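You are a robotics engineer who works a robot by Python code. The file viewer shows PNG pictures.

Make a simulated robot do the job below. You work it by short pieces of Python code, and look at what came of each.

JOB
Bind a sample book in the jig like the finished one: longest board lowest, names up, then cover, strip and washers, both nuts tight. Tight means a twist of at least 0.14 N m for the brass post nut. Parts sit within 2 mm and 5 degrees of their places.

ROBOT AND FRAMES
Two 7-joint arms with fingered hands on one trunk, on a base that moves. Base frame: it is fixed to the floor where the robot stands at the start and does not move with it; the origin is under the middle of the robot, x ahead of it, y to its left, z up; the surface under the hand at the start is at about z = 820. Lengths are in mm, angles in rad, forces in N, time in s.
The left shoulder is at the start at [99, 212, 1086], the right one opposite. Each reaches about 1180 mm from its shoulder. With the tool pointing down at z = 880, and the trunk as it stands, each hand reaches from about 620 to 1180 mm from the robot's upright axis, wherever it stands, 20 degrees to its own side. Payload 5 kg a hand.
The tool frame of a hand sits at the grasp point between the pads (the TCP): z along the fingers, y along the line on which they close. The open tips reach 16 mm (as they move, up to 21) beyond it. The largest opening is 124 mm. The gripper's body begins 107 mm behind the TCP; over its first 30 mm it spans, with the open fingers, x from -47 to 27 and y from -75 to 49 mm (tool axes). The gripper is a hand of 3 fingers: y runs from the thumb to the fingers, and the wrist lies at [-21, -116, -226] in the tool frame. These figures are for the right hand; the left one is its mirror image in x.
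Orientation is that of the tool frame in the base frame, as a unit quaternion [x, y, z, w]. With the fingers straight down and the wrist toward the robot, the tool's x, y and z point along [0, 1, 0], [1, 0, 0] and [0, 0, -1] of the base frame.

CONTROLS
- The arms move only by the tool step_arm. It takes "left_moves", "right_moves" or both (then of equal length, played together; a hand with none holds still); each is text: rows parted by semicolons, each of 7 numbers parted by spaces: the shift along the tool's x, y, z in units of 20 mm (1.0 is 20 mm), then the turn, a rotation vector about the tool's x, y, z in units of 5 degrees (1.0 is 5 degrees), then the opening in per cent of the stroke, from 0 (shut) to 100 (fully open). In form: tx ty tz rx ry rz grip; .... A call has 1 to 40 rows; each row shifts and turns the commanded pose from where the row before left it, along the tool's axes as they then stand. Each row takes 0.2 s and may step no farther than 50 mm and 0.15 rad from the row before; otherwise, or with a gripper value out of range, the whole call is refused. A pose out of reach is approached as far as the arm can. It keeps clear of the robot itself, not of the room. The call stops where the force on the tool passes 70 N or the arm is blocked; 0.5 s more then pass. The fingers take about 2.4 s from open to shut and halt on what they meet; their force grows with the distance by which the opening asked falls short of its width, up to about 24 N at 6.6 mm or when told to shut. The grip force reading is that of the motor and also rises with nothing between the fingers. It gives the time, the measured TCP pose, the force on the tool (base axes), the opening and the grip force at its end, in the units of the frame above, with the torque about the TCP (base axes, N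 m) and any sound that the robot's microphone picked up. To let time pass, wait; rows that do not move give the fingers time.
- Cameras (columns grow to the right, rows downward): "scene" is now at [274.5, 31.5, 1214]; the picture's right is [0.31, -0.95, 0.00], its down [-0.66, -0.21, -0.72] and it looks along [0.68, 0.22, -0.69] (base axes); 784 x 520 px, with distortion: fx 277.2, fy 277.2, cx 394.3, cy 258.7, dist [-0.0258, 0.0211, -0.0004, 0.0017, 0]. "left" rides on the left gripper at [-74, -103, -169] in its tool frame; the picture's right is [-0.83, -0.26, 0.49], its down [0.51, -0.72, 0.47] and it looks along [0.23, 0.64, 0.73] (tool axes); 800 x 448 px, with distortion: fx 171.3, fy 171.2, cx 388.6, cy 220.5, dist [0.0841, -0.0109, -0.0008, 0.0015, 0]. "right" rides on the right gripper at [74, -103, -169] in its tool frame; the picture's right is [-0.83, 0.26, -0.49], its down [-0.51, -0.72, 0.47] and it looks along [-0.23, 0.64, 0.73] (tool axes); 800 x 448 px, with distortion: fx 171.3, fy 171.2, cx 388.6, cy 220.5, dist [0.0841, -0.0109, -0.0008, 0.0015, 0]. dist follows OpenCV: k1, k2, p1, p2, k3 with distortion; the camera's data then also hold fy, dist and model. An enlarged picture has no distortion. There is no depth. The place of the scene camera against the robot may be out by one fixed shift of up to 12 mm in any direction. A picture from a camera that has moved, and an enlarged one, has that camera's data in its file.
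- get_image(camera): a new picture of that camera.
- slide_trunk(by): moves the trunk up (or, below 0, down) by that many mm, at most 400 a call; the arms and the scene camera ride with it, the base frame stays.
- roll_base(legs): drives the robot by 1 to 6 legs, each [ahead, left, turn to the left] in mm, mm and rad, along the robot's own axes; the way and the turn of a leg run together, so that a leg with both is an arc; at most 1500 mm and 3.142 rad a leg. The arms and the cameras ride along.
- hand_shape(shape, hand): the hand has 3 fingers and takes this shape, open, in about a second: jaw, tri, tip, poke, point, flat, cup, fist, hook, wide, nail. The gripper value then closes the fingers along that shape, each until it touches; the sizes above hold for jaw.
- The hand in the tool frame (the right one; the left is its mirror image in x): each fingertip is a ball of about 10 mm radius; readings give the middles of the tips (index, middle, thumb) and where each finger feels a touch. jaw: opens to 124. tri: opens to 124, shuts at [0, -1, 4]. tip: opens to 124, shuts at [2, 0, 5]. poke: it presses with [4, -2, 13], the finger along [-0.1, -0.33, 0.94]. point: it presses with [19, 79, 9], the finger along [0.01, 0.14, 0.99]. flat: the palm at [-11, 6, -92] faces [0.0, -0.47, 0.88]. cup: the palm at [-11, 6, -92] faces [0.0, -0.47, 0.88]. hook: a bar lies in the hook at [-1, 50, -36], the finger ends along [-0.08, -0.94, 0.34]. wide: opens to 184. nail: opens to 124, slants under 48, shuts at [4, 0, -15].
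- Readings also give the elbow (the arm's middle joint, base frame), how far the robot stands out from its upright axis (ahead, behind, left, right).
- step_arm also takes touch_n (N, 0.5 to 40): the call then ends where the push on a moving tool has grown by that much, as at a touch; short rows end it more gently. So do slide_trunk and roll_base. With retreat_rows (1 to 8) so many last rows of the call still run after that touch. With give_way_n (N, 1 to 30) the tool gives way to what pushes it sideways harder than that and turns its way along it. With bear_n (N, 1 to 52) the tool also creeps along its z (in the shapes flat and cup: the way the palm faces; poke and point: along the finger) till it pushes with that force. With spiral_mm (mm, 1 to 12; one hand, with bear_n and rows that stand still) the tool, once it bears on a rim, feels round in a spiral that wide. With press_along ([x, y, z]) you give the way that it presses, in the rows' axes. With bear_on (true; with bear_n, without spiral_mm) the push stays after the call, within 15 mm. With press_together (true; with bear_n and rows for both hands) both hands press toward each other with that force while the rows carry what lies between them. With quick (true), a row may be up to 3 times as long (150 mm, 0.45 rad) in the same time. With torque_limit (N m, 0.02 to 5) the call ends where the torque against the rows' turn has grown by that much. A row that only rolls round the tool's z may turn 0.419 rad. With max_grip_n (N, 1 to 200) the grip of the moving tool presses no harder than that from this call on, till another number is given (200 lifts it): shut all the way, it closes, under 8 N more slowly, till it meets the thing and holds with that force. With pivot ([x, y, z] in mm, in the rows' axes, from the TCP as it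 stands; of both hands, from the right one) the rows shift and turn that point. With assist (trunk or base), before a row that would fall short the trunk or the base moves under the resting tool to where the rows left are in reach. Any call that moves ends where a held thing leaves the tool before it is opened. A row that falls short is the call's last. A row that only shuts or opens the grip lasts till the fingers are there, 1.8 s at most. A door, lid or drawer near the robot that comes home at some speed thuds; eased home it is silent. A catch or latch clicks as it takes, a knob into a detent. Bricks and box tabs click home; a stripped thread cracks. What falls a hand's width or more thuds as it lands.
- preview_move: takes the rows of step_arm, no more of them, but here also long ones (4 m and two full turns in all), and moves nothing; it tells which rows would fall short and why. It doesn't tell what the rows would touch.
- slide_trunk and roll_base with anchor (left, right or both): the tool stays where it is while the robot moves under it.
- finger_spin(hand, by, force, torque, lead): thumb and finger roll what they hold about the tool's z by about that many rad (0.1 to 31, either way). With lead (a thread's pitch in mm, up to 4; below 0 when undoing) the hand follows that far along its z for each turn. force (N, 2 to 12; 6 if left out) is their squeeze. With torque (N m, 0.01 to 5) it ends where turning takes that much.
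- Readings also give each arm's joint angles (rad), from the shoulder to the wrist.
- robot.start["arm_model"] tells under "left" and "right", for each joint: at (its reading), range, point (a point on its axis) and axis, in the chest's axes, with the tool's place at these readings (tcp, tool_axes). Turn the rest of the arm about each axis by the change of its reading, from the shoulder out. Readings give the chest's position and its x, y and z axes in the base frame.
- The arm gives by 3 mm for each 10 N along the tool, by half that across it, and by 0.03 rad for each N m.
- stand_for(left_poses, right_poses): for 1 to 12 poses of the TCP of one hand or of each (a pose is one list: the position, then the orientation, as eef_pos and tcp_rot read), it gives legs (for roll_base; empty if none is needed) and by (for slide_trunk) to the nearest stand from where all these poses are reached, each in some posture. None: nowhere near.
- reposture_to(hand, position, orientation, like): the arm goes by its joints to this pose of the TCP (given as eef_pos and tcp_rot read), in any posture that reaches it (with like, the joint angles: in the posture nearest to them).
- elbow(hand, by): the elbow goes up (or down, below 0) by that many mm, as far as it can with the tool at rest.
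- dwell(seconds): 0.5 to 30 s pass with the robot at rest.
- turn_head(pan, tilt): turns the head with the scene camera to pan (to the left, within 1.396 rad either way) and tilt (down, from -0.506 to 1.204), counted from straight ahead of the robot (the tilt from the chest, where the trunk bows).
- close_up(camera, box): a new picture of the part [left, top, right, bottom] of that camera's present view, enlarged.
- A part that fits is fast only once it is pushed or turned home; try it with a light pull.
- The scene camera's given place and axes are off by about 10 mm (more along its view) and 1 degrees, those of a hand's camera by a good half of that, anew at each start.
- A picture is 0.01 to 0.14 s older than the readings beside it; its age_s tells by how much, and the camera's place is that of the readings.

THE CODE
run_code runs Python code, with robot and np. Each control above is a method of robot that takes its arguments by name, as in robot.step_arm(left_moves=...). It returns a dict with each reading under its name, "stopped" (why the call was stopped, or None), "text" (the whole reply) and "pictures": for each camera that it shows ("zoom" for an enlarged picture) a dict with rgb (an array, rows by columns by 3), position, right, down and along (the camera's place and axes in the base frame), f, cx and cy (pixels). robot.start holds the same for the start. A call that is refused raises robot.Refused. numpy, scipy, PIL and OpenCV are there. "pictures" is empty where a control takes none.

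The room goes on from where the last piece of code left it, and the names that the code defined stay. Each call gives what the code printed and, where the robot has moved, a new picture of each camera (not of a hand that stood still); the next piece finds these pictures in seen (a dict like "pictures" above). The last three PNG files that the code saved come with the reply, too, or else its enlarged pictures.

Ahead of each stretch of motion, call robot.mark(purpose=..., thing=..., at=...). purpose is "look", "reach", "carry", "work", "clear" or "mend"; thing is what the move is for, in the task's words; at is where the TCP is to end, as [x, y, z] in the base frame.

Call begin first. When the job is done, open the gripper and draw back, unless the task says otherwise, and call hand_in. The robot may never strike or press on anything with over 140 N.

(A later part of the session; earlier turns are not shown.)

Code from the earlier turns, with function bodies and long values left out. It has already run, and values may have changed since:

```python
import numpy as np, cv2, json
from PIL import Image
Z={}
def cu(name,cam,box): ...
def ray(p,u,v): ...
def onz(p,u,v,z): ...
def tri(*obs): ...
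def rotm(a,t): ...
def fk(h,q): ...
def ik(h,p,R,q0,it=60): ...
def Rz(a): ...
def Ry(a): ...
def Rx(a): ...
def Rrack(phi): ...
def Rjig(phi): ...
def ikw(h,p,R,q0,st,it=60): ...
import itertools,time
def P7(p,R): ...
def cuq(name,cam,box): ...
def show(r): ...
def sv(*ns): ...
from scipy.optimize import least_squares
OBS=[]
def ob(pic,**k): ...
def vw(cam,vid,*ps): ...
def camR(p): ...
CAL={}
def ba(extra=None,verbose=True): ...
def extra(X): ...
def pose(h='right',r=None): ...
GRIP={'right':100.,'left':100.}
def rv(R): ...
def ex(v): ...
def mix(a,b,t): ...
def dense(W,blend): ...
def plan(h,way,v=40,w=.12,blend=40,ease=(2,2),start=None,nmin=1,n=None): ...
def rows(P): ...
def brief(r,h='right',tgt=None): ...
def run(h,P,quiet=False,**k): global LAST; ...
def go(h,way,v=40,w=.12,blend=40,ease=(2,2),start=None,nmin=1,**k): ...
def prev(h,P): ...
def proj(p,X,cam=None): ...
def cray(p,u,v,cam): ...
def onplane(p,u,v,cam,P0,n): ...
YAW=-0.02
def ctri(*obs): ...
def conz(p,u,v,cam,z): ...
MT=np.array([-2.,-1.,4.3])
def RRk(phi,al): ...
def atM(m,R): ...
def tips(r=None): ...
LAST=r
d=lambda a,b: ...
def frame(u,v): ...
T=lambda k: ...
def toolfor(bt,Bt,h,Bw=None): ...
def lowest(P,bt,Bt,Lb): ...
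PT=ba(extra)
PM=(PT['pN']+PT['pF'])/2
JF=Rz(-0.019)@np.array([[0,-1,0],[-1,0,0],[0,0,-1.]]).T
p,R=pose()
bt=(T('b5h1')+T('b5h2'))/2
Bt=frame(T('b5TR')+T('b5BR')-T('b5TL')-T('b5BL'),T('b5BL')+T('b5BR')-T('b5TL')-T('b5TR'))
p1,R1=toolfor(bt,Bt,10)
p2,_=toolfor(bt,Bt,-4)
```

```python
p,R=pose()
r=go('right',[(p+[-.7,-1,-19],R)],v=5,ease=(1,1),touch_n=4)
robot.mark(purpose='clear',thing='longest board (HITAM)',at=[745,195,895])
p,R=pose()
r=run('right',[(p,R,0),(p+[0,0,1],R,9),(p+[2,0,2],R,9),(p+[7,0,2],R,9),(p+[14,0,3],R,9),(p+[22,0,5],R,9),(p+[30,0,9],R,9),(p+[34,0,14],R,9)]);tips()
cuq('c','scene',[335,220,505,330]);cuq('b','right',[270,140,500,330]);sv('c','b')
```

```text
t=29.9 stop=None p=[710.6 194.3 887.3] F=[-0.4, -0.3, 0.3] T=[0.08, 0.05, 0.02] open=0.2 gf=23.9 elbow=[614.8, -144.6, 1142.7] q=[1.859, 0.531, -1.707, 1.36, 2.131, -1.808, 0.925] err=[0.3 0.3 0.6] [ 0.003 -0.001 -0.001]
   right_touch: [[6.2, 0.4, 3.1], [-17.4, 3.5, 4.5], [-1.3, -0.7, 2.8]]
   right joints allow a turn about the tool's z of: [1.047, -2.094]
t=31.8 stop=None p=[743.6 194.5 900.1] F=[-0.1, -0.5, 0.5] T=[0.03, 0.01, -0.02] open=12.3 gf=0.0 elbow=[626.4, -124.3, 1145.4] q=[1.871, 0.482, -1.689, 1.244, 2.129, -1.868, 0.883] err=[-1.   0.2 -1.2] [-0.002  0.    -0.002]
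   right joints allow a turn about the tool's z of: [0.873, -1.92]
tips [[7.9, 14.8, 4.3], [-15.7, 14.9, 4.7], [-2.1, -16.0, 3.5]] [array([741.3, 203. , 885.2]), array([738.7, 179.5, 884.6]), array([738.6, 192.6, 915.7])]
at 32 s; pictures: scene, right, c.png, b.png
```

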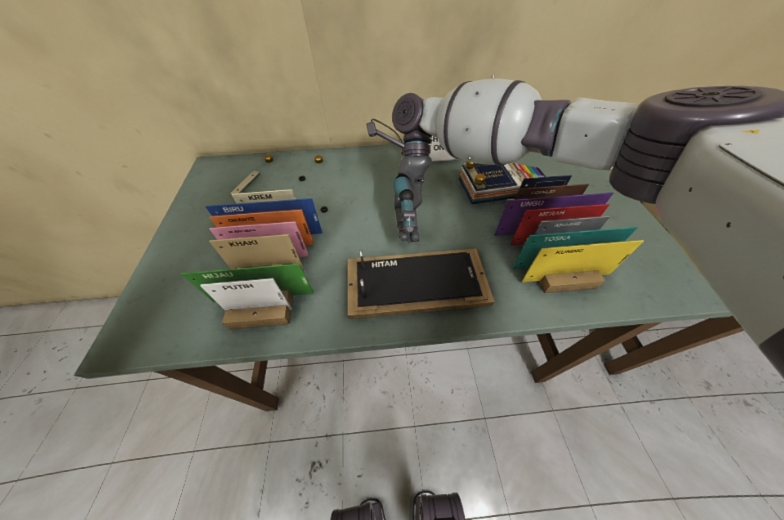

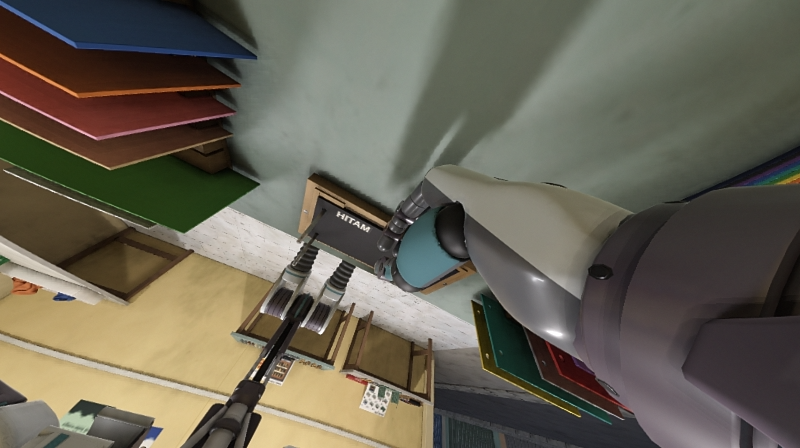

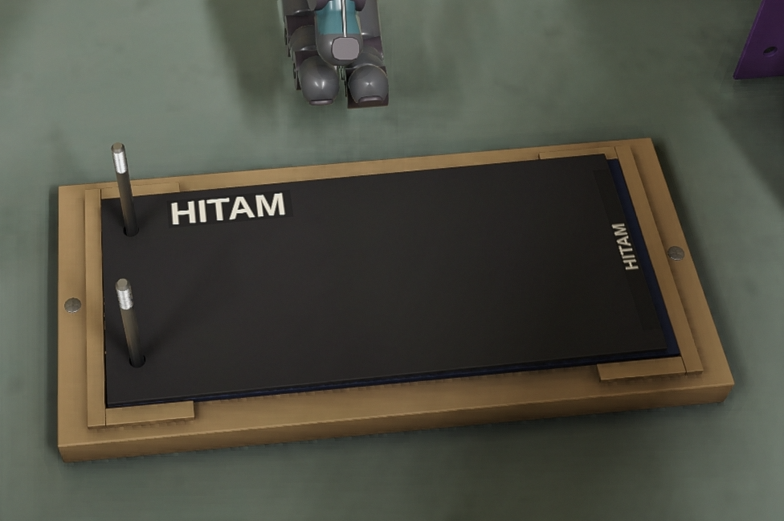

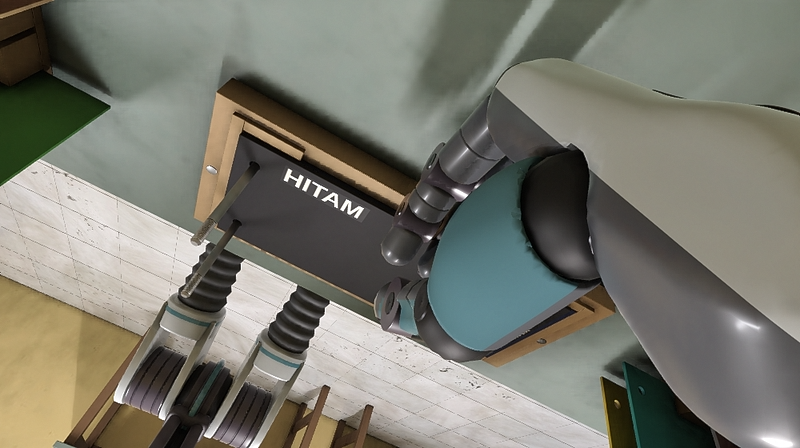

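```python
from scipy.ndimage import gaussian_filter,map_coordinates
from matplotlib.path import Path as MPath
```

```text
Traceback (most recent call last):
  File "code38", line 3, in <module>
    from matplotlib.path import Path as MPath
ModuleNotFoundError: No module named 'matplotlib'
at 32 s; pictures: none, as the robot has not moved
```

```python
from scipy.ndimage import gaussian_filter,map_coordinates
BW,BT,HR,MARG=54.6,3.2,4.0,13.8
HANDPOLY=np.array([(370,250),(380,220),(402,192),(426,162),(470,162),(560,182),(630,202),(800,178),(800,448),(636,448),(616,397),(578,364),(516,333),(470,280),(440,290),(415,299),(392,290),(369,275)],np.float32)
RAWH=dict(f=171.3,fy=171.2,cx=388.6,cy=220.5,dist=np.array([0.0841,-0.0109,-0.0008,0.0015,0]))
def grads(p):
    if 'G' not in p:
        im=np.sqrt(p['rgb'].astype(float)/255)
        p['G']=[np.stack([gaussian_filter(im[...,c],1.2,order=o) for c in range(3)]) for o in((0,1),(1,0))]
    return p['G']
def gsamp(p,uv,n):
    Gx,Gy=grads(p);co=[uv[...,1].ravel(),uv[...,0].ravel()]
    nx=np.broadcast_to(n[...,0],uv.shape[:-1]).ravel();ny=np.broadcast_to(n[...,1],uv.shape[:-1]).ravel()
    g=np.sqrt(sum((map_coordinates(Gx[c],co,order=1)*nx+map_coordinates(Gy[c],co,order=1)*ny)**2 for c in range(3)))
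    return g.reshape(uv.shape[:-1])
def visible(p,cam,X,uv,occl):
    h,w=p['rgb'].shape[:2];ok=(uv[:,0]>4)&(uv[:,0]<w-4)&(uv[:,1]>4)&(uv[:,1]<h-4)
    if cam=='right':
        raw=proj({**p,**RAWH},X,cam);ok&=np.array([cv2.pointPolygonTest(HANDPOLY,(float(a),float(b)),False)<0 for a,b in raw])
    elif occl is not None: ok&=np.linalg.norm(X-occl,axis=1)>26
    return ok
def sides(Lb):
    c=np.array([[-MARG,-BW,0],[Lb-MARG,-BW,0],[Lb-MARG,BW,0],[-MARG,BW,0]]);N=[[0,-1,0],[1,0,0],[0,1,0],[-1,0,0]]
    return [(c[i],c[(i+1)%4],np.array(N[i])) for i in range(4)]
def fitboard(pics,b,B,Lb,occl=None,ranges=(7,2.5,1.2),fixz=None,fitL=True,verbose=True):
    b=np.array(b,float);B=B.copy();L0=Lb
    for rg in ranges:
        M=[]
        for p,cam in pics:
            o=B.T@(cray(p,0,0,cam)[0]-b)
            for si,(a,c,N) in enumerate(sides(Lb)):
                t=np.linspace(.04,.96,50);Q=a+np.outer(t,c-a);X=b+Q@B.T;uv=proj(p,X,cam);ok=visible(p,cam,X,uv,occl)
                if ok.sum()<10: continue
                t=t[ok];Q=Q[ok];X=X[ok];uv=uv[ok];d=uv[-1]-uv[0];d/=np.linalg.norm(d);n=np.array([-d[1],d[0]])
                sc=p['f']/np.linalg.norm(X.mean(0)-p['position']);two=(o-a)@N>0
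                uv2=proj(p,X+B[:,2]*BT,cam);S=np.arange(-rg*sc,rg*sc+.01,.5)
                f=lambda u:np.tanh(gsamp(p,u[:,None]+S[None,:,None]*n,n[None,None])/.03)
                G=f(uv)*.5+f(uv2) if two else f(uv)
                s_=(uv-uv[0])@d;s_/=s_[-1];k=np.arange(len(S))
                idx=np.rint(k[:,None,None]*(1-s_)+k[None,:,None]*s_).astype(int)
                sco=G[np.arange(len(t)),idx].mean(-1)-0.03*((S[:,None]/S[-1])**2+(S[None]/S[-1])**2)
                i,j=np.unravel_index(sco.argmax(),sco.shape);ln=np.linalg.norm(X[-1]-X[0])
                for q,u,s in((Q[0],uv[0],S[i]),(Q[-1],uv[-1],S[j])):
                    M.append((p,cam,q,(q[0]+MARG)/Lb,u+n*s,n,min(1,ln/100)**.5/sc*(1.5 if si==3 else 1),'s%d'%si))
            if rg<4:
              for hv in(-35,35):
                th=np.linspace(0,2*np.pi,40,endpoint=False);N=np.c_[np.cos(th),np.sin(th),0*th];Q=N*HR+[0,hv,0];X=b+Q@B.T;uv=proj(p,X,cam)
                if not visible(p,cam,X,uv,occl).all(): continue
                tg=np.roll(uv,-1,0)-np.roll(uv,1,0);n=np.c_[-tg[:,1],tg[:,0]];n/=np.linalg.norm(n,axis=1)[:,None]
                sc=p['f']/np.linalg.norm(X.mean(0)-p['position']);S=np.arange(-min(rg,1.2)*sc,min(rg,1.2)*sc+.01,.5);D=np.stack(np.meshgrid(S,S),-1).reshape(-1,2)
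                wall=((o-Q)*N).sum(1)<0
                g=np.tanh(gsamp(p,uv[None]+D[:,None],n[None])/.03)@np.where(wall,.5,1.);dd=D[g.argmax()];c0=np.array([0,hv,0.]);u=proj(p,b+B@c0,cam)[0]+dd
                for nn in np.eye(2): M.append((p,cam,c0,0,u,nn,1.2/sc,'h'))
        def rs(x):
            B2=ex(x[3:6]/100)@B;b2=b+x[:3]
            e=[(proj(p,b2+B2@(q+[fr*x[6],0,0]),cam)[0]-u)@n*w/.3 for p,cam,q,fr,u,n,w,_ in M]
            e+=[(Lb+x[6]-L0)/(2 if fitL else .01)]+list(x[:6]/20)
            if fixz is not None: e+=[(b2[2]-fixz)/.02,B2[2,0]*5000,B2[2,1]*5000]
            return np.array(e)
        s=least_squares(rs,np.zeros(7),loss='cauchy');x=s.x;e=rs(x)[:len(M)]*.3
        b=b+x[:3];B=ex(x[3:6]/100)@B;Lb+=x[6]
    if verbose: print('fit n=%d rms=%.2f max=%.2f L=%.1f'%(len(M),np.sqrt((e**2).mean()),np.abs(e).max(),Lb),[(m[1][0]+m[7],round(float(v),1)) for m,v in zip(M,e) if abs(v)>.6])
    return b,B,Lb
def overlay(pics,b,B,Lb,name='ov',posts=True):
    ims=[]
    for p,cam in pics:
        im=p['rgb'].copy();pts=[a+(c-a)*t for a,c,_ in sides(Lb) for t in np.linspace(0,1,21)]+[[HR*np.cos(t),hv+HR*np.sin(t),0] for hv in(-35,35) for t in np.arange(8)*np.pi/4]
        for u in proj(p,b+np.array(pts)@B.T,cam): cv2.circle(im,tuple(np.rint(u*8).astype(int).tolist()),8,(255,0,0) if im[...,0].mean()<0 else (0,255,255),-1,cv2.LINE_AA,3)
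        if posts:
            for u in proj(p,[PT['pN'],PT['pF']],cam): cv2.circle(im,tuple(np.rint(u*8).astype(int).tolist()),10,(255,0,255),-1,cv2.LINE_AA,3)
        ims.append(cv2.copyMakeBorder(im,0,0,0,800-im.shape[1],0))
    Image.fromarray(np.vstack(ims)).save(name+'.png')
def report(b,B):
    h1=b-35*B[:,1];h2=b+35*B[:,1];print('far hole-post',(h1-PT['pF']).round(1),'near',(h2-PT['pN']).round(1),'rot deg',np.degrees(rv(B@JF.T)).round(1))
pics=[(Z['s5_a'],'scene'),(Z['r5_b'],'right'),(Z['r5_c'],'right'),(Z['s5_c'],'scene')]
t0=time.time()
b,B,Lb=fitboard(pics,PM+[3,-2,24],Rx(.02)@JF,248,occl=np.array([705,193,935]));report(b,B);print(time.time()-t0)
overlay(pics[:2],b,B,Lb)
b,B,Lb=fitboard([(Z['c'],'scene'),(Z['b'],'right')],PM+[0,0,-66],JF,248,ranges=(3,1.5,1));report(b,B);overlay([(Z['c'],'scene'),(Z['b'],'right')],b,B,Lb,'ov2')
```

```text
fit n=42 rms=0.75 max=1.84 L=247.0 [('ss3', 1.8), ('ss3', 1.8), ('sh', 1.5), ('sh', 1.4), ('rs1', 0.7), ('rs1', 0.7), ('ss3', 1.8), ('ss3', 1.8), ('sh', 1.5), ('sh', 1.4)]
far hole-post [ 0.8 -1.5 21.8] near [ 0.7 -0.2 21.3] rot deg [-0.2 -0.3 -1. ]
2.0827720165252686
fit n=22 rms=0.66 max=1.30 L=249.1 [('ss0', 0.7), ('ss0', 1.0), ('ss1', 0.9), ('ss2', 0.9), ('sh', -0.8), ('sh', 1.0), ('rs3', -1.3), ('rh', -0.8), ('rh', -0.9), ('rh', -0.9), ('rh', 0.7)]
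far hole-post [ -0.4   0.6 -64.3] near [ -0.6   0.6 -65.3] rot deg [ 0.4 -0.8  0. ]
at 32 s; pictures: ov.png, ov2.png
```

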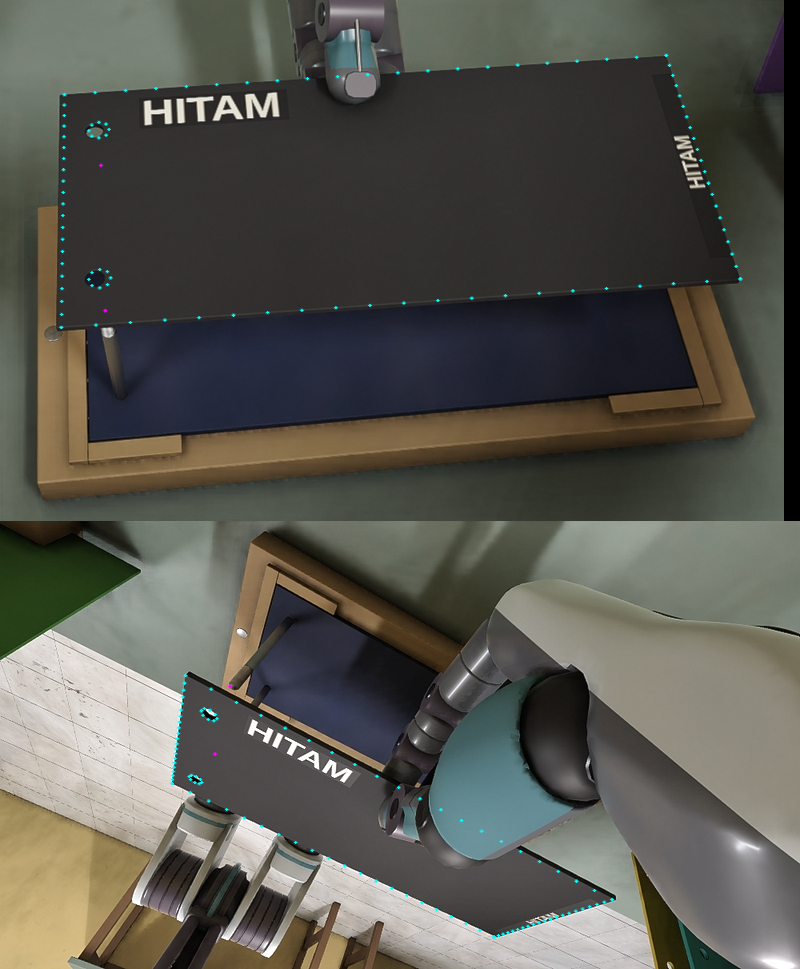

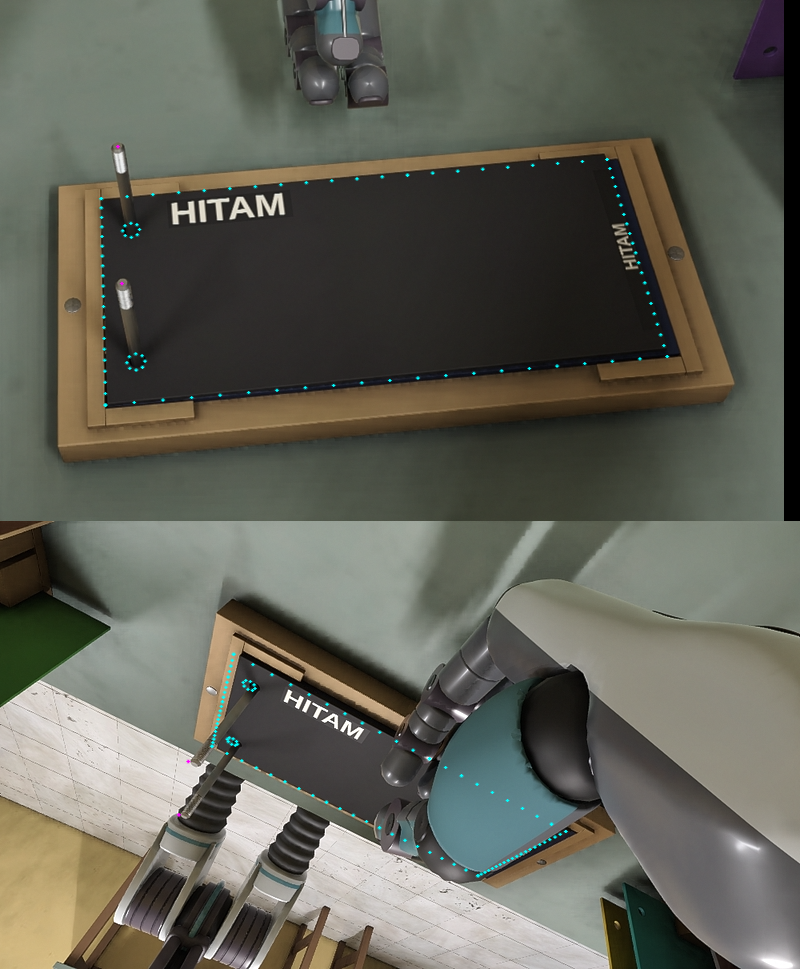

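```python
def shiftcam(p,x):
    q={k:v for k,v in p.items()};Rg=camR(p)@ex(np.array(x[3:])/1000);q['position']=p['position']+np.array(x[:3]);q['right'],q['down'],q['along']=Rg.T;return q
def search2d(p,uv,n,w,rg):
    S=np.arange(-rg,rg+.01,.5);D=np.stack(np.meshgrid(S,S),-1).reshape(-1,2)
    g=np.tanh(gsamp(p,uv[None]+D[:,None],n[None])/.04)@w/w.sum();return D[g.argmax()],g.max()
def circ(p,cam,c,r,k=32):
    th=np.linspace(0,2*np.pi,k,endpoint=False);uv=proj(p,c+r*np.c_[np.cos(th),np.sin(th),0*th],cam)
    tg=np.roll(uv,-1,0)-np.roll(uv,1,0);n=np.c_[-tg[:,1],tg[:,0]];return uv,n/np.linalg.norm(n,axis=1)[:,None]
def findpost(p,cam,c,rg=3.5):
    o=cray(p,0,0,cam)[0];sc=p['f']/np.linalg.norm(c-o);s=np.cross(c-o,[0,0,1]);s/=np.linalg.norm(s)
    uv,n=circ(p,cam,c,1.9,20);u2,n2=circ(p,cam,c-[0,0,1.4],2.85,20)
    a=proj(p,[c,c+s],cam);nn=(a[1]-a[0])/np.linalg.norm(a[1]-a[0])
    u3=proj(p,[c+sg*2.85*s-[0,0,z] for sg in(-1,1) for z in np.linspace(2,14,12)],cam)
    d,g=search2d(p,np.r_[uv,u2,u3],np.r_[n,n2,np.tile(nn,(24,1))],np.r_[np.ones(20),.5*np.ones(20),np.ones(24)],rg*sc);return a[0]+d,d/sc,g
def findscrew(p,cam,c,rg=3.5):
    sc=p['f']/np.linalg.norm(c-p['position']);uv,n=circ(p,cam,c,3.9);d,g=search2d(p,uv,n,np.ones(32),rg*sc);return proj(p,c,cam)[0]+d,d/sc,g
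def anchor(pics,feats=(('pF',findpost),('scrL',findscrew)),verbose=True):
    p=[q for q,c in pics if c=='right'][-1];F=[]
    for k,fn in feats:
        u,d,g=fn(p,'right',PT[k]);F.append((PT[k],u))
        if verbose: print(k,'off',d.round(1),'score',round(g,2),end='; ')
    s=least_squares(lambda x:np.r_[np.concatenate([(proj(shiftcam(p,x),X,'right')[0]-u)/1. for X,u in F]),x[:3]/1.,x[3:]/4.],np.zeros(6),loss='soft_l1')
    if verbose: print('cam shift',s.x.round(1))
    return [(shiftcam(q,s.x),c) if c=='right' else (q,c) for q,c in pics]
pics=anchor([(Z['s5_a'],'scene'),(Z['r5_b'],'right'),(Z['r5_c'],'right'),(Z['s5_c'],'scene')])
b,B,Lb=fitboard(pics,PM+[3,-2,24],Rx(.02)@JF,248,occl=np.array([705,193,935]));report(b,B)
overlay(pics[2:],b,B,Lb)
for n in ['s2_jig','c']: print([findpost(Z[n],'scene',PT[k])[1:] for k in('pN','pF')],findscrew(Z[n],'scene',PT['scrL'])[1:])
pics=anchor([(Z['c'],'scene'),(Z['b'],'right')])
b,B,Lb=fitboard(pics,PM+[0,0,-66],JF,248,ranges=(3,1.5,1));report(b,B);overlay(pics,b,B,Lb,'ov2')
```

```text
pF off [1.5 0.7] score 0.86; scrL off [1.5 0.3] score 0.91; cam shift [ 0.1  1.  -0.1 -0.7 -1.6  0.1]
fit n=42 rms=0.26 max=0.70 L=248.6 [('rh', -0.6), ('rs3', -0.6), ('rh', -0.7)]
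far hole-post [ 0.6  0.2 21.9] near [ 0.5  1.5 21.5] rot deg [-0.2 -0.2 -1. ]
[(array([-0.449, -0.449]), np.float64(0.8864296411341424)), (array([0.444, 3.292]), np.float64(0.8236862010138499))] (array([-0.421, -0.894]), np.float64(0.8396317588697313))
[(array([ 0.154, -0.455]), np.float64(0.9031595728893522)), (array([0.875, 3.5  ]), np.float64(0.8324395083618076))] (array([-0.426, -0.899]), np.float64(0.80522622174558))
pF off [3.4 1.9] score 0.78; scrL off [3.  1.1] score 0.88; cam shift [ 0.1  1.9 -0.   0.7 -3.1  1.1]
fit n=22 rms=0.43 max=1.02 L=248.2 [('ss2', 1.0), ('ss2', 0.9), ('sh', 1.0)]
far hole-post [ -0.4   0.5 -64.4] near [ -0.5   0.1 -65.7] rot deg [-0.2 -1.1  0.4]
at 32 s; pictures: ov.png, ov2.png
```

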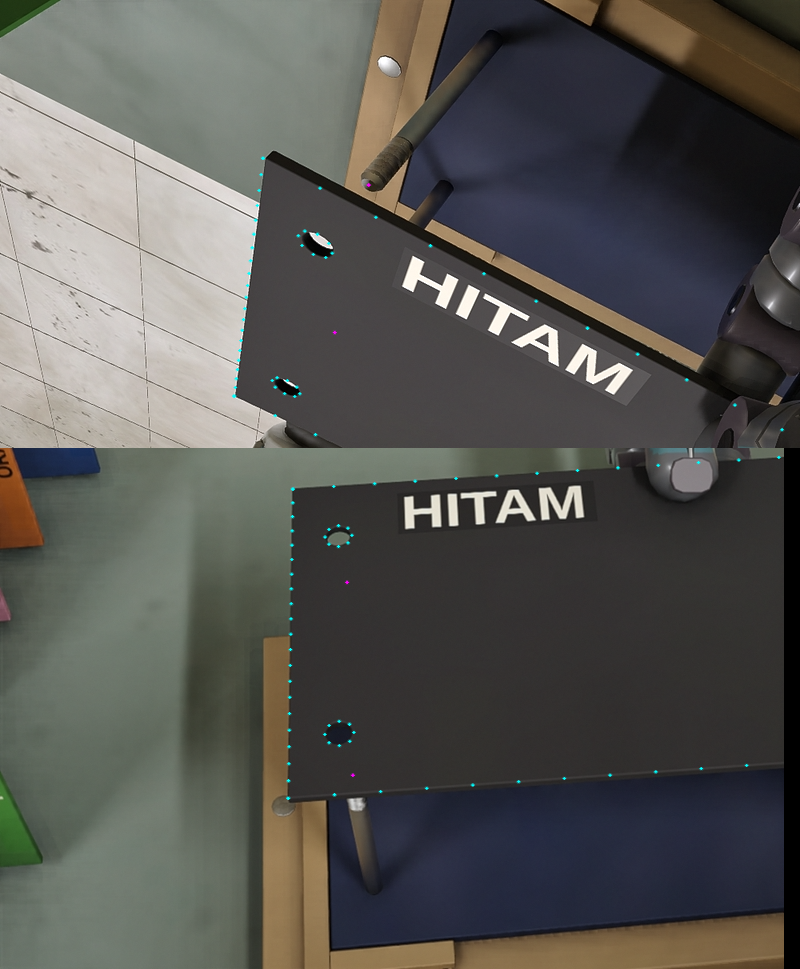

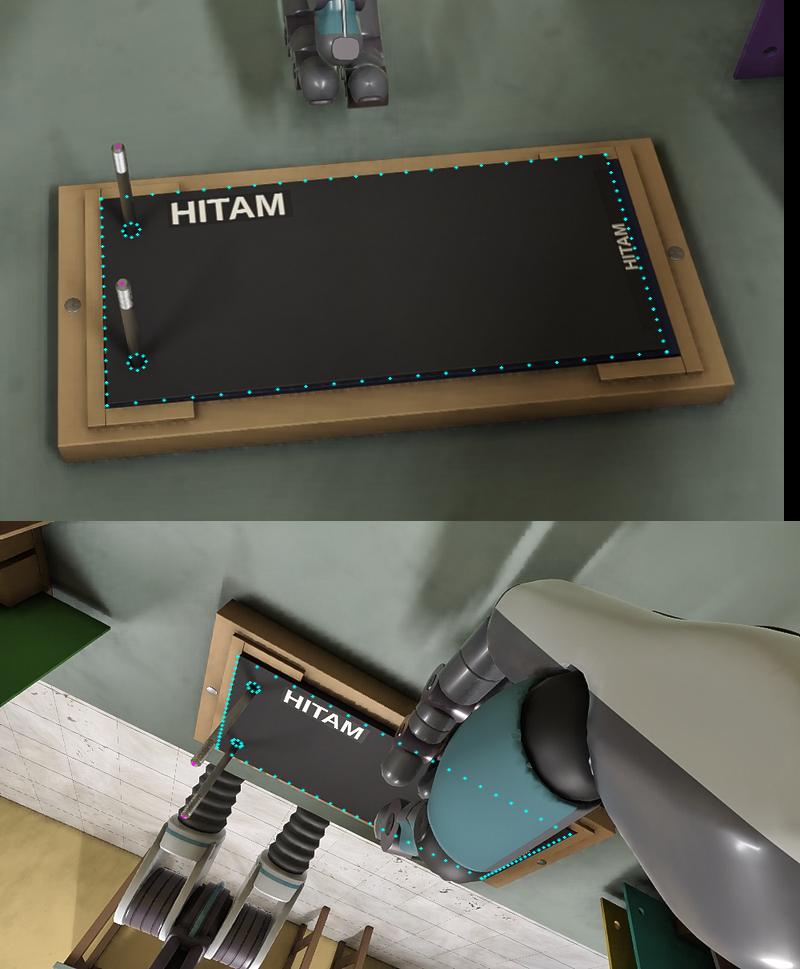

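```python
ZT=np.mean([PT[n+'L'][2] for n in ['hitam','ungu','biru','hijau','abu']])
PT['toskaR']=conz(Z['s4_right'],660,229,'scene',ZT);PT['kuningR']=conz(Z['s4_right'],685,283,'scene',ZT)
ORDER=['hitam','ungu','biru','toska','hijau','kuning','oranye','merah','pink','cokelat','khaki','abu','krem','putih','cover']
CEN={n:(PT[n+'L']+PT[n+'R'])/2 for n in ORDER};LEN={n:d(n+'L',n+'R') for n in ORDER}
for n in ORDER: print(n,CEN[n].round(1),LEN[n],round((PT[n+'L'][0]-PT[n+'R'][0])/LEN[n],3))
RG=RRk(4,8);c=CEN['ungu'];p,R=pose()
P=plan('right',[((755,165,975),R,4),(atM((c[0],c[1],1005),RG),RG),(atM((c[0],c[1],952),RG),RG)],v=42,w=.13,blend=45)
P=[P[0]]+[(a,b_,4.) for a,b_,_ in P[1:]]
print(len(P));prev('right',P)
```

```text
hitam [698.6 516.5 936.3] 248.3 0.018
ungu [ 772.2 -142.1  936.5] 238.8 0.021
biru [834.4 513.9 936.4] 229.2 0.016
toska [ 670.2 -140.4  936.4] 220.6 0.014
hijau [664.8 517.  936.4] 211.1 0.012
kuning [ 636.8 -140.   936.2] 201.7 0.02
oranye [800.5 514.8 936.6] 192.2 0.017
merah [ 737.7 -141.3  936.7] 182.5 0.016
pink [766.3 515.5 936.1] 173.7 0.019
cokelat [ 805.8 -142.7  936.1] 163.0 0.017
khaki [732.4 516.  936.4] 154.3 0.019
abu [ 703.9 -141.   936.2] 145.1 0.016
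krem [868.  513.3 936.4] 135.2 0.022
putih [631.2 517.8 936.3] 126.0 0.018
cover [ 838.8 -143.   936.3] 116.4 0.009
18
every row is in reach
right fingertips at the last pose, as now bent (base frame): [[790.0, -133.0, 955.0], [790.0, -157.0, 953.0], [759.0, -142.0, 952.0]]
at 32 s; pictures: scene
```

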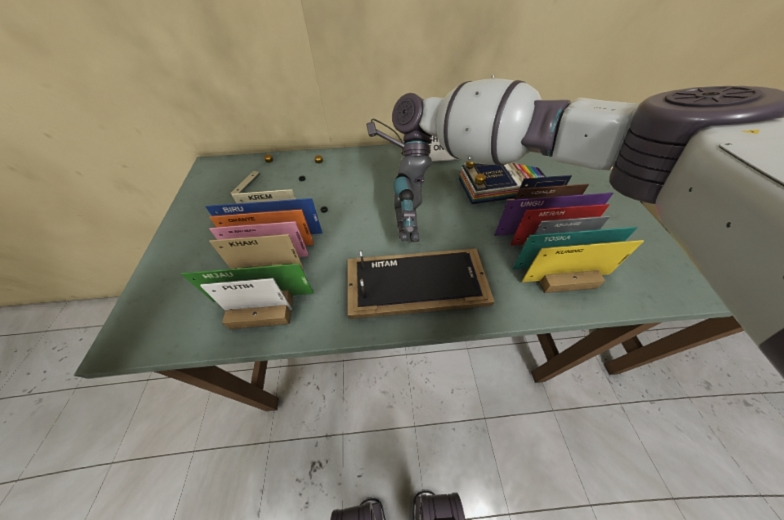

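```python
robot.mark(purpose='reach',thing='board UNGU',at=[770,-140,932])
r=run('right',P);tips()
cuq('b','right',[270,170,500,340])
def edgeov(name,n):
    p=Z[name];im=p['rgb'].copy()
    for k in ORDER:
        if abs(CEN[k][1]-CEN[n][1])<50:
            for u in proj(p,[PT[k+'L']+(PT[k+'R']-PT[k+'L'])*t for t in np.linspace(0,1,11)],'right'): cv2.circle(im,tuple(np.rint(u*8).astype(int).tolist()),10,(0,255,255),-1,cv2.LINE_AA,3)
    Image.fromarray(im).save('ov.png')
edgeov('b','ungu')
```

```text
t=35.6 stop=None p=[ 773.  -139.5  957.5] F=[0.3, -0.5, 0.4] T=[0.02, -0.03, 0.02] open=5.0 gf=0.0 elbow=[257.5, -408.8, 1224.2] q=[2.014, 1.513, -1.679, 2.159, 0.925, -0.836, 0.942] err=[0.4 1.  1. ] [0.004 0.006 0.005]
   right joints allow a turn about the tool's z of: [2.094, -3.665]
tips [[8.0, 12.3, 4.7], [-15.3, 12.1, 4.9], [0.3, -12.5, 2.6]] [array([ 785.9, -131.5,  955.1]), array([ 785.4, -154.7,  953.1]), array([ 761. , -138.7,  953.3])]
at 36 s; pictures: scene, right, ov.png
```

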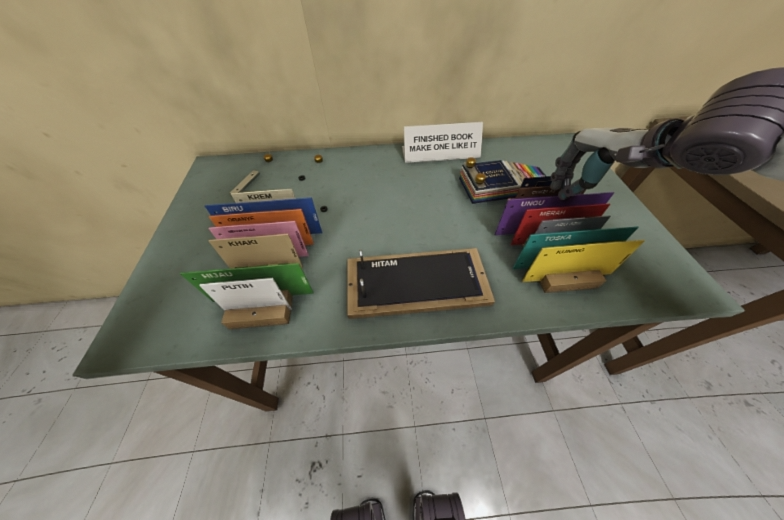

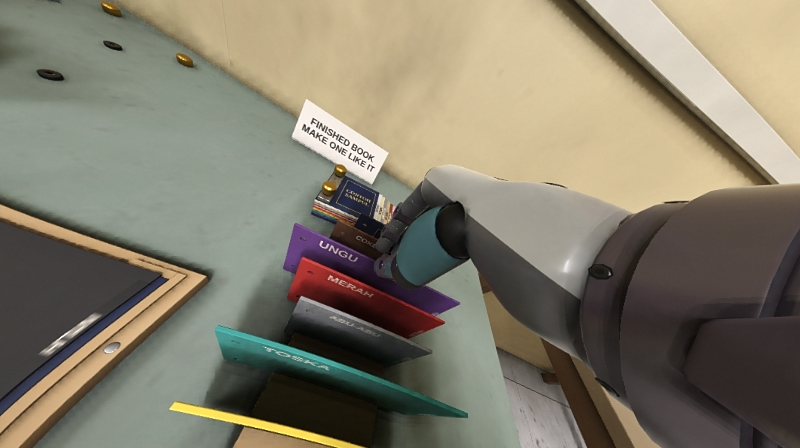

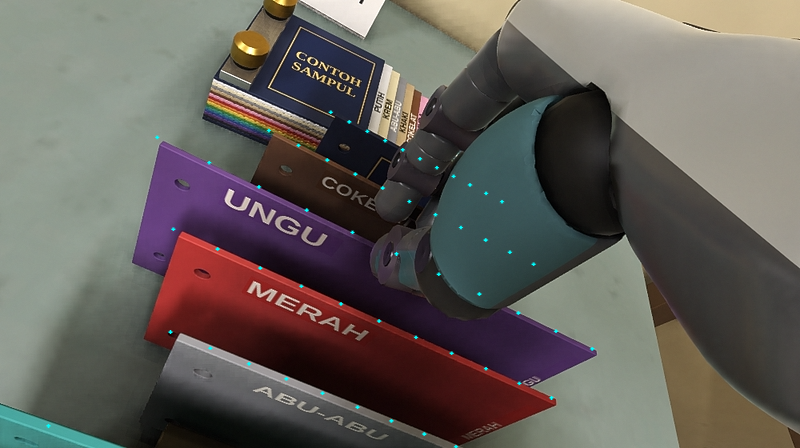

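```python
def dip(n,R,dy=0,side=3.8,depth=8,x=None):
    c=CEN[n].copy();c[1]+=dy;c[0]=(c[0] if x is None else x)-YAW*dy
    r=go('right',[(atM((c[0],c[1],ZT+1),R),R,4),(atM((c[0]-side*.25,c[1],ZT-2.5),R),),(atM((c[0]-side*.65,c[1],ZT-5.5),R),),(atM((c[0]-side,c[1],ZT-depth),R),)],v=4.5,blend=0,ease=(0,2),touch_n=4);tips();return r
def shut():
    global LAST
    r=robot.step_arm(right_moves='0 0 0 0 0 0 0');LAST=r;GRIP['right']=0;brief(r);tips();return r
r=dip('ungu',RG,dy=-1)
```

```text
t=37.5 stop=None p=[ 769.4 -143.1  932.7] F=[-1.3, 0.5, 1.7] T=[0.01, -0.09, -0.03] open=4.9 gf=0.1 elbow=[254.5, -410.9, 1218.2] q=[1.969, 1.517, -1.695, 2.161, 0.841, -0.798, 1.002] err=[ 0.6 -1.6 -0.3] [ 0.    -0.004 -0.008]
   right_touch: [-, [-16.0, 37.4, 0.8], -]
   right joints allow a turn about the tool's z of: [2.094, -3.665]
tips [[8.0, 12.3, 4.7], [-15.0, 10.9, 4.9], [0.3, -12.5, 2.6]] [array([ 782.5, -135.3,  930.4]), array([ 780.5, -158.1,  928.4]), array([ 757.4, -142.2,  928.4])]
at 37 s; pictures: scene, right
```

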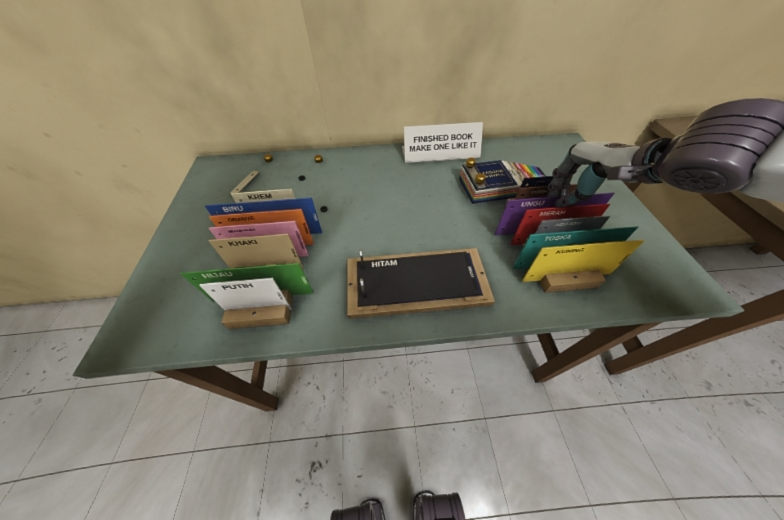

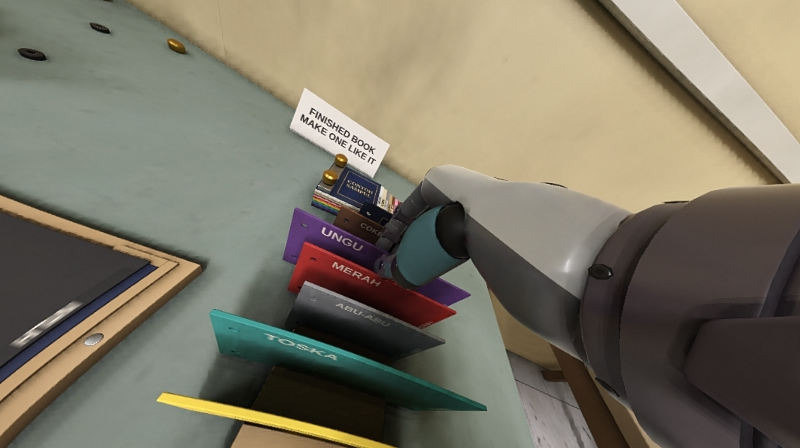

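```python
bt0,Bt0=bt.copy(),Bt.copy()
def carry(n,Bw=None,h=20,Bpre=None):
    global bt,Bt
    p,R=pose();m=p+R@MT;gu=LEN[n]/2-MARG-(m[1]-CEN[n][1]);dep=ZT-m[2]
    Bt=Bt0.copy() if Bpre is None else Bpre
    mt0=Bt0.T@(MT-bt0)
    bt=MT-Bt@np.array([gu,mt0[1]+dep-9,mt0[2]])
    pj,Rj=toolfor(bt,Bt,h,Bw);s=1 if CEN[n][1]>200 else -1
    x=CEN[n][0]+.3
    P1=plan('right',[((x,p[1],p[2]+22),R),((x,p[1],1078),R),(pj+[0,90*s,100],Rj),(pj+[0,0,32],Rj),(pj,Rj)],v=33,w=.11,blend=[8,24,40,40],ease=(4,3))
    robot.mark(purpose='carry',thing='board '+n.upper() if n!='cover' else 'cover',at=[float(round(v)) for v in pj])
    low=min(min((a[0]+a[1]@(bt+Bt@[u,55,0]))[2] for u in(-14,LEN[n]-14)) for a in P1 if abs(a[0][0]-x)+abs(a[0][1]-p[1])>8 and abs(a[0][1]-pj[1])>40)
    print('rows',len(P1)-1,'lowest edge',round(low),'gu',round(gu,1),'depth',round(dep,1))
    t=robot.preview_move(right_moves=rows(P1))['text']
    if not t.startswith('every row'): print(t);return None
    r=run('right',P1);tips();return r
def measure(n,occl=True,ranges=(8,2.5,1.2)):
    global bt,Bt
    p,R=pose()
    pics=[(cuq('a','scene',[340,220,500,320]),'scene'),(cuq('b','right',[270,160,500,330]),'right'),(cuq('c','scene',[335,230,400,310]),'scene'),(cuq('d','right',[280,170,380,265]),'right')]
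    pics=anchor(pics)
    b,B,Lb=fitboard(pics,p+R@bt,R@Bt,LEN[n],occl=p+R@np.array([0,-8,2.]),ranges=ranges);report(b,B);overlay(pics[2:],b,B,Lb)
    bt=R.T@(b-p);Bt=R.T@B;print('grip in board frame',(Bt.T@(MT-bt)).round(1))
    return b,B
r=shut()
if r['right_grasp_force']>15: r=carry('ungu'); b,B=measure('ungu')
```

```text
t=38.6 stop=None p=[ 769.2 -142.8  931.2] F=[0.6, 0.2, -0.3] T=[-0.03, 0.04, 0.02] open=1.1 gf=23.8 elbow=[254.5, -410.9, 1218.2] q=[1.969, 1.515, -1.695, 2.159, 0.845, -0.798, 0.998]
   left_mean force: [-0.06, 0.04, 0.21]
   right_mean force: [-0.5, 0.14, 0.51]
   right_touch: [[7.9, 0.3, 2.8], [-15.7, 1.2, 3.1], [-0.2, -2.9, 4.1]]
   right joints allow a turn about the tool's z of: [2.094, -3.665]
tips [[8.5, 7.2, 3.6], [-15.5, 8.4, 3.6], [-0.5, -9.1, 2.0]] [array([ 777.1, -134.3,  929.2]), array([ 777.6, -158.3,  927.7]), array([ 760.5, -142.8,  927.9])]
rows 26 lowest edge 966 gu 107.9 depth 9.8
t=44.3 stop=None p=[708.9 196.2 931. ] F=[0.0, -0.2, 0.5] T=[0.02, -0.07, -0.01] open=0.1 gf=24.2 elbow=[621.1, -151.2, 1186.5] q=[1.963, 0.538, -1.798, 1.401, 2.227, -1.784, 0.932] err=[0.1 1.3 0.9] [ 0.002 -0.004  0.004]
   right_touch: [[8.7, 1.6, 4.5], [-14.6, 0.6, 4.0], [0.5, -2.2, 3.5]]
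   right joints allow a turn about the tool's z of: [1.047, -2.269]
tips [[8.5, 7.0, 5.1], [-16.0, 8.0, 4.5], [1.2, -10.1, 2.9]] [array([705.2, 205.2, 923.8]), array([703.6, 180.8, 922.3]), array([705.3, 197.5, 940.8])]
pF off [1.  0.8] score 0.85; scrL off [0.7 0.1] score 0.91; cam shift [ 0.1  1.  -0.3 -1.  -0.3  0.6]
fit n=42 rms=0.20 max=0.58 L=239.3 []
far hole-post [ 2.2 -0.3 23.7] near [ 2.1  1.1 23.2] rot deg [ 1.  -0.4 -1.1]
grip in board frame [106.2 -45.6   1.1]
at 44 s; pictures: scene, right, ov.png
```

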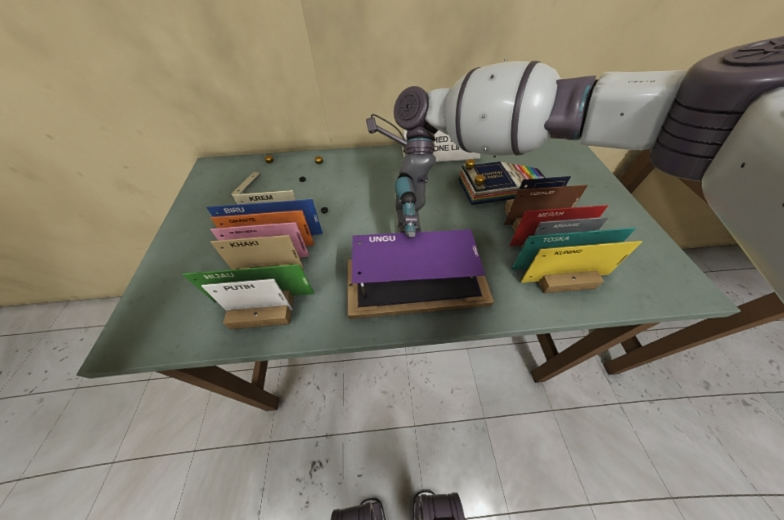

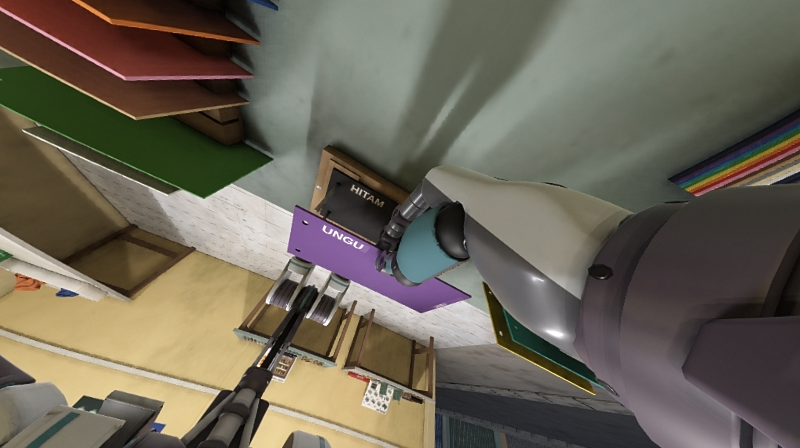

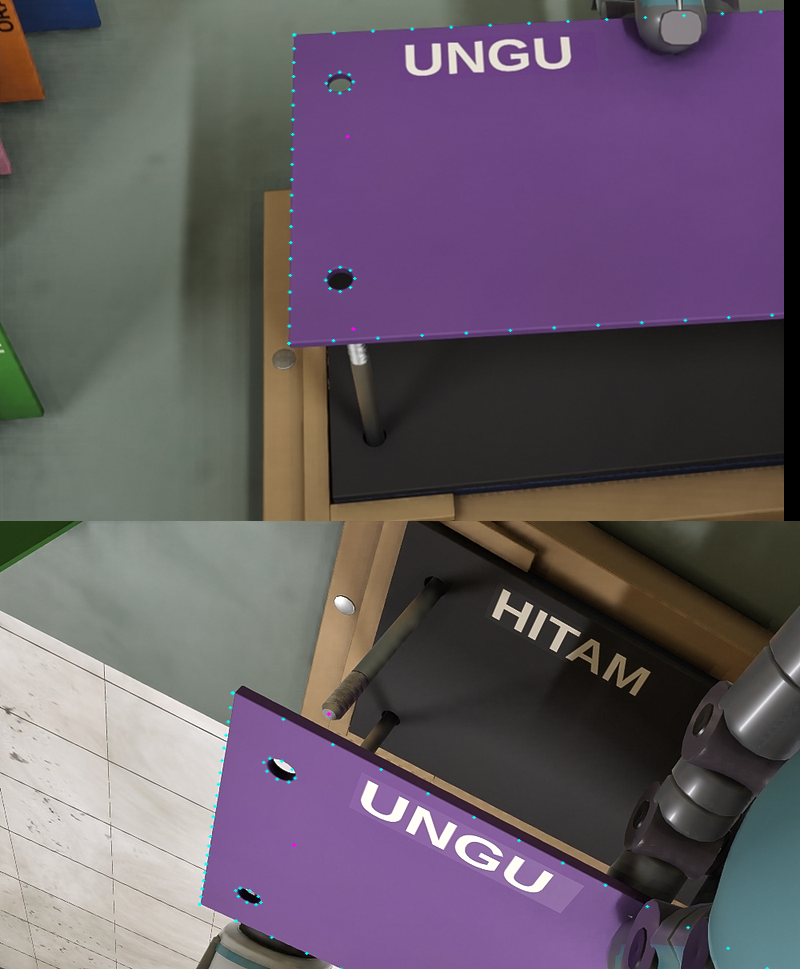

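```python
def check(n,name='chk'):
    p,R=pose()
    pics=[(cuq('a','scene',[340,225,500,325]),'scene'),(cuq('b','right',[270,160,500,330]),'right'),(cuq('c','scene',[335,235,400,315]),'scene'),(cuq('d','right',[280,170,380,265]),'right')]
    pics=anchor(pics,feats=(('scrL',findscrew),))
    b,B,Lb=fitboard(pics,p+R@bt,R@Bt,LEN[n],occl=p+R@np.array([0,-8,2.]),ranges=(5,2,1.));report(b,B);overlay(pics[2:],b,B,Lb,name,posts=False)
    e=np.array([b-35*B[:,1]-PT['pF'],b+35*B[:,1]-PT['pN']]);return b,B,e
def thread(n,h=-6,Bw=None):
    p,R=pose();hh=(p+R@bt-PM)[2]
    p1,R1=toolfor(bt,Bt,min(11,hh),Bw);p2,_=toolfor(bt,Bt,h,Bw)
    r=go('right',[(p1,R1),(p2,R1)],v=4.5,blend=0,ease=(1,1))
    b,B,e=check(n);ok=(e[:,2]<h+3.2).all() and (np.linalg.norm(e[:,:2],axis=1)<2.2).all();print('threaded' if ok else 'NOT threaded');return ok,b,B,e
def release(n,zr,e=None,out=None):
    p,R=pose();dx=np.zeros(3) if e is None else np.r_[-e[:,:2].mean(0)*.7,0]
    if p[2]-zr>2: r=go('right',[(p+dx+[0,0,zr-p[2]],R)],v=5,ease=(1,1),touch_n=4)
    p,R=pose()
    robot.mark(purpose='clear',thing='board '+n.upper() if n!='cover' else 'cover',at=[float(round(v)) for v in p+[34,0,14]])
    r=run('right',[(p,R,0),(p+[0,0,1],R,9),(p+[2,0,2],R,9),(p+[7,0,2],R,9),(p+[14,0,3],R,9),(p+[22,0,5],R,9),(p+[30,0,9],R,9),(p+[34,0,14],R,9)])
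    cuq('st_'+n,'scene',[345,240,495,320]);cuq('sr_'+n,'right',[270,150,450,300]);Image.fromarray(np.vstack([np.pad(Z['st_'+n]['rgb'],((0,0),(0,16),(0,0))),Z['sr_'+n]['rgb']])).save('stack.png')
ok,b,B,e=thread('ungu')
if ok: release('ungu',888,e)
```

```text
t=46.1 stop=None p=[709.6 194.3 902.8] F=[-0.3, -0.2, -0.5] T=[0.01, 0.02, -0.02] open=0.1 gf=24.4 elbow=[625.8, -139.4, 1174.3] q=[1.93, 0.511, -1.808, 1.365, 2.196, -1.789, 0.915] err=[ 0.7 -2.4 -0.3] [-0.005  0.005 -0.004]
   right_touch: [[8.0, 0.7, 3.9], [-15.2, 1.3, 3.7], [1.2, -2.0, 4.6]]
   right joints allow a turn about the tool's z of: [1.047, -2.094]
scrL off [ 0.2 -0.7] score 0.89; cam shift [-0.2 -0.   0.2 -1.1 -0.3 -0.5]
fit n=42 rms=0.48 max=1.36 L=239.4 [('sh', 0.8), ('sh', 1.2), ('rs3', -0.8), ('rh', 1.2), ('sh', 0.7), ('rs3', -0.7), ('rs3', -1.4), ('rh', -1.0), ('rh', -0.7), ('rh', -0.8)]
far hole-post [-0.5  0.3 -5.8] near [-0.7  0.4 -6. ] rot deg [-0.3 -0.1 -0. ]
threaded
t=47.4 stop=None p=[709.7 194.4 888.3] F=[-0.1, -0.2, -1.3] T=[0.05, -0.03, 0.02] open=0.1 gf=24.4 elbow=[626.8, -135.8, 1169.5] q=[1.929, 0.504, -1.827, 1.353, 2.192, -1.775, 0.895] err=[-0.3  0.3  0.3] [-0.    -0.002  0.002]
   right_touch: [[9.0, 1.0, 3.9], [-16.0, 0.9, 3.1], [0.9, -1.6, 3.9]]
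   right joints allow a turn about the tool's z of: [1.047, -2.094]
t=49.1 stop=None p=[744.7 194.5 902.2] F=[0.7, 0.1, -0.2] T=[0.02, 0.0, 0.01] open=13.6 gf=0.0 elbow=[636.0, -116.9, 1172.9] q=[1.934, 0.459, -1.808, 1.239, 2.192, -1.838, 0.853] err=[ 1.   0.1 -0.1] [-0.001  0.001  0.001]
   right joints allow a turn about the tool's z of: [0.873, -1.92]
at 49 s; pictures: scene, right, chk.png, stack.png
```

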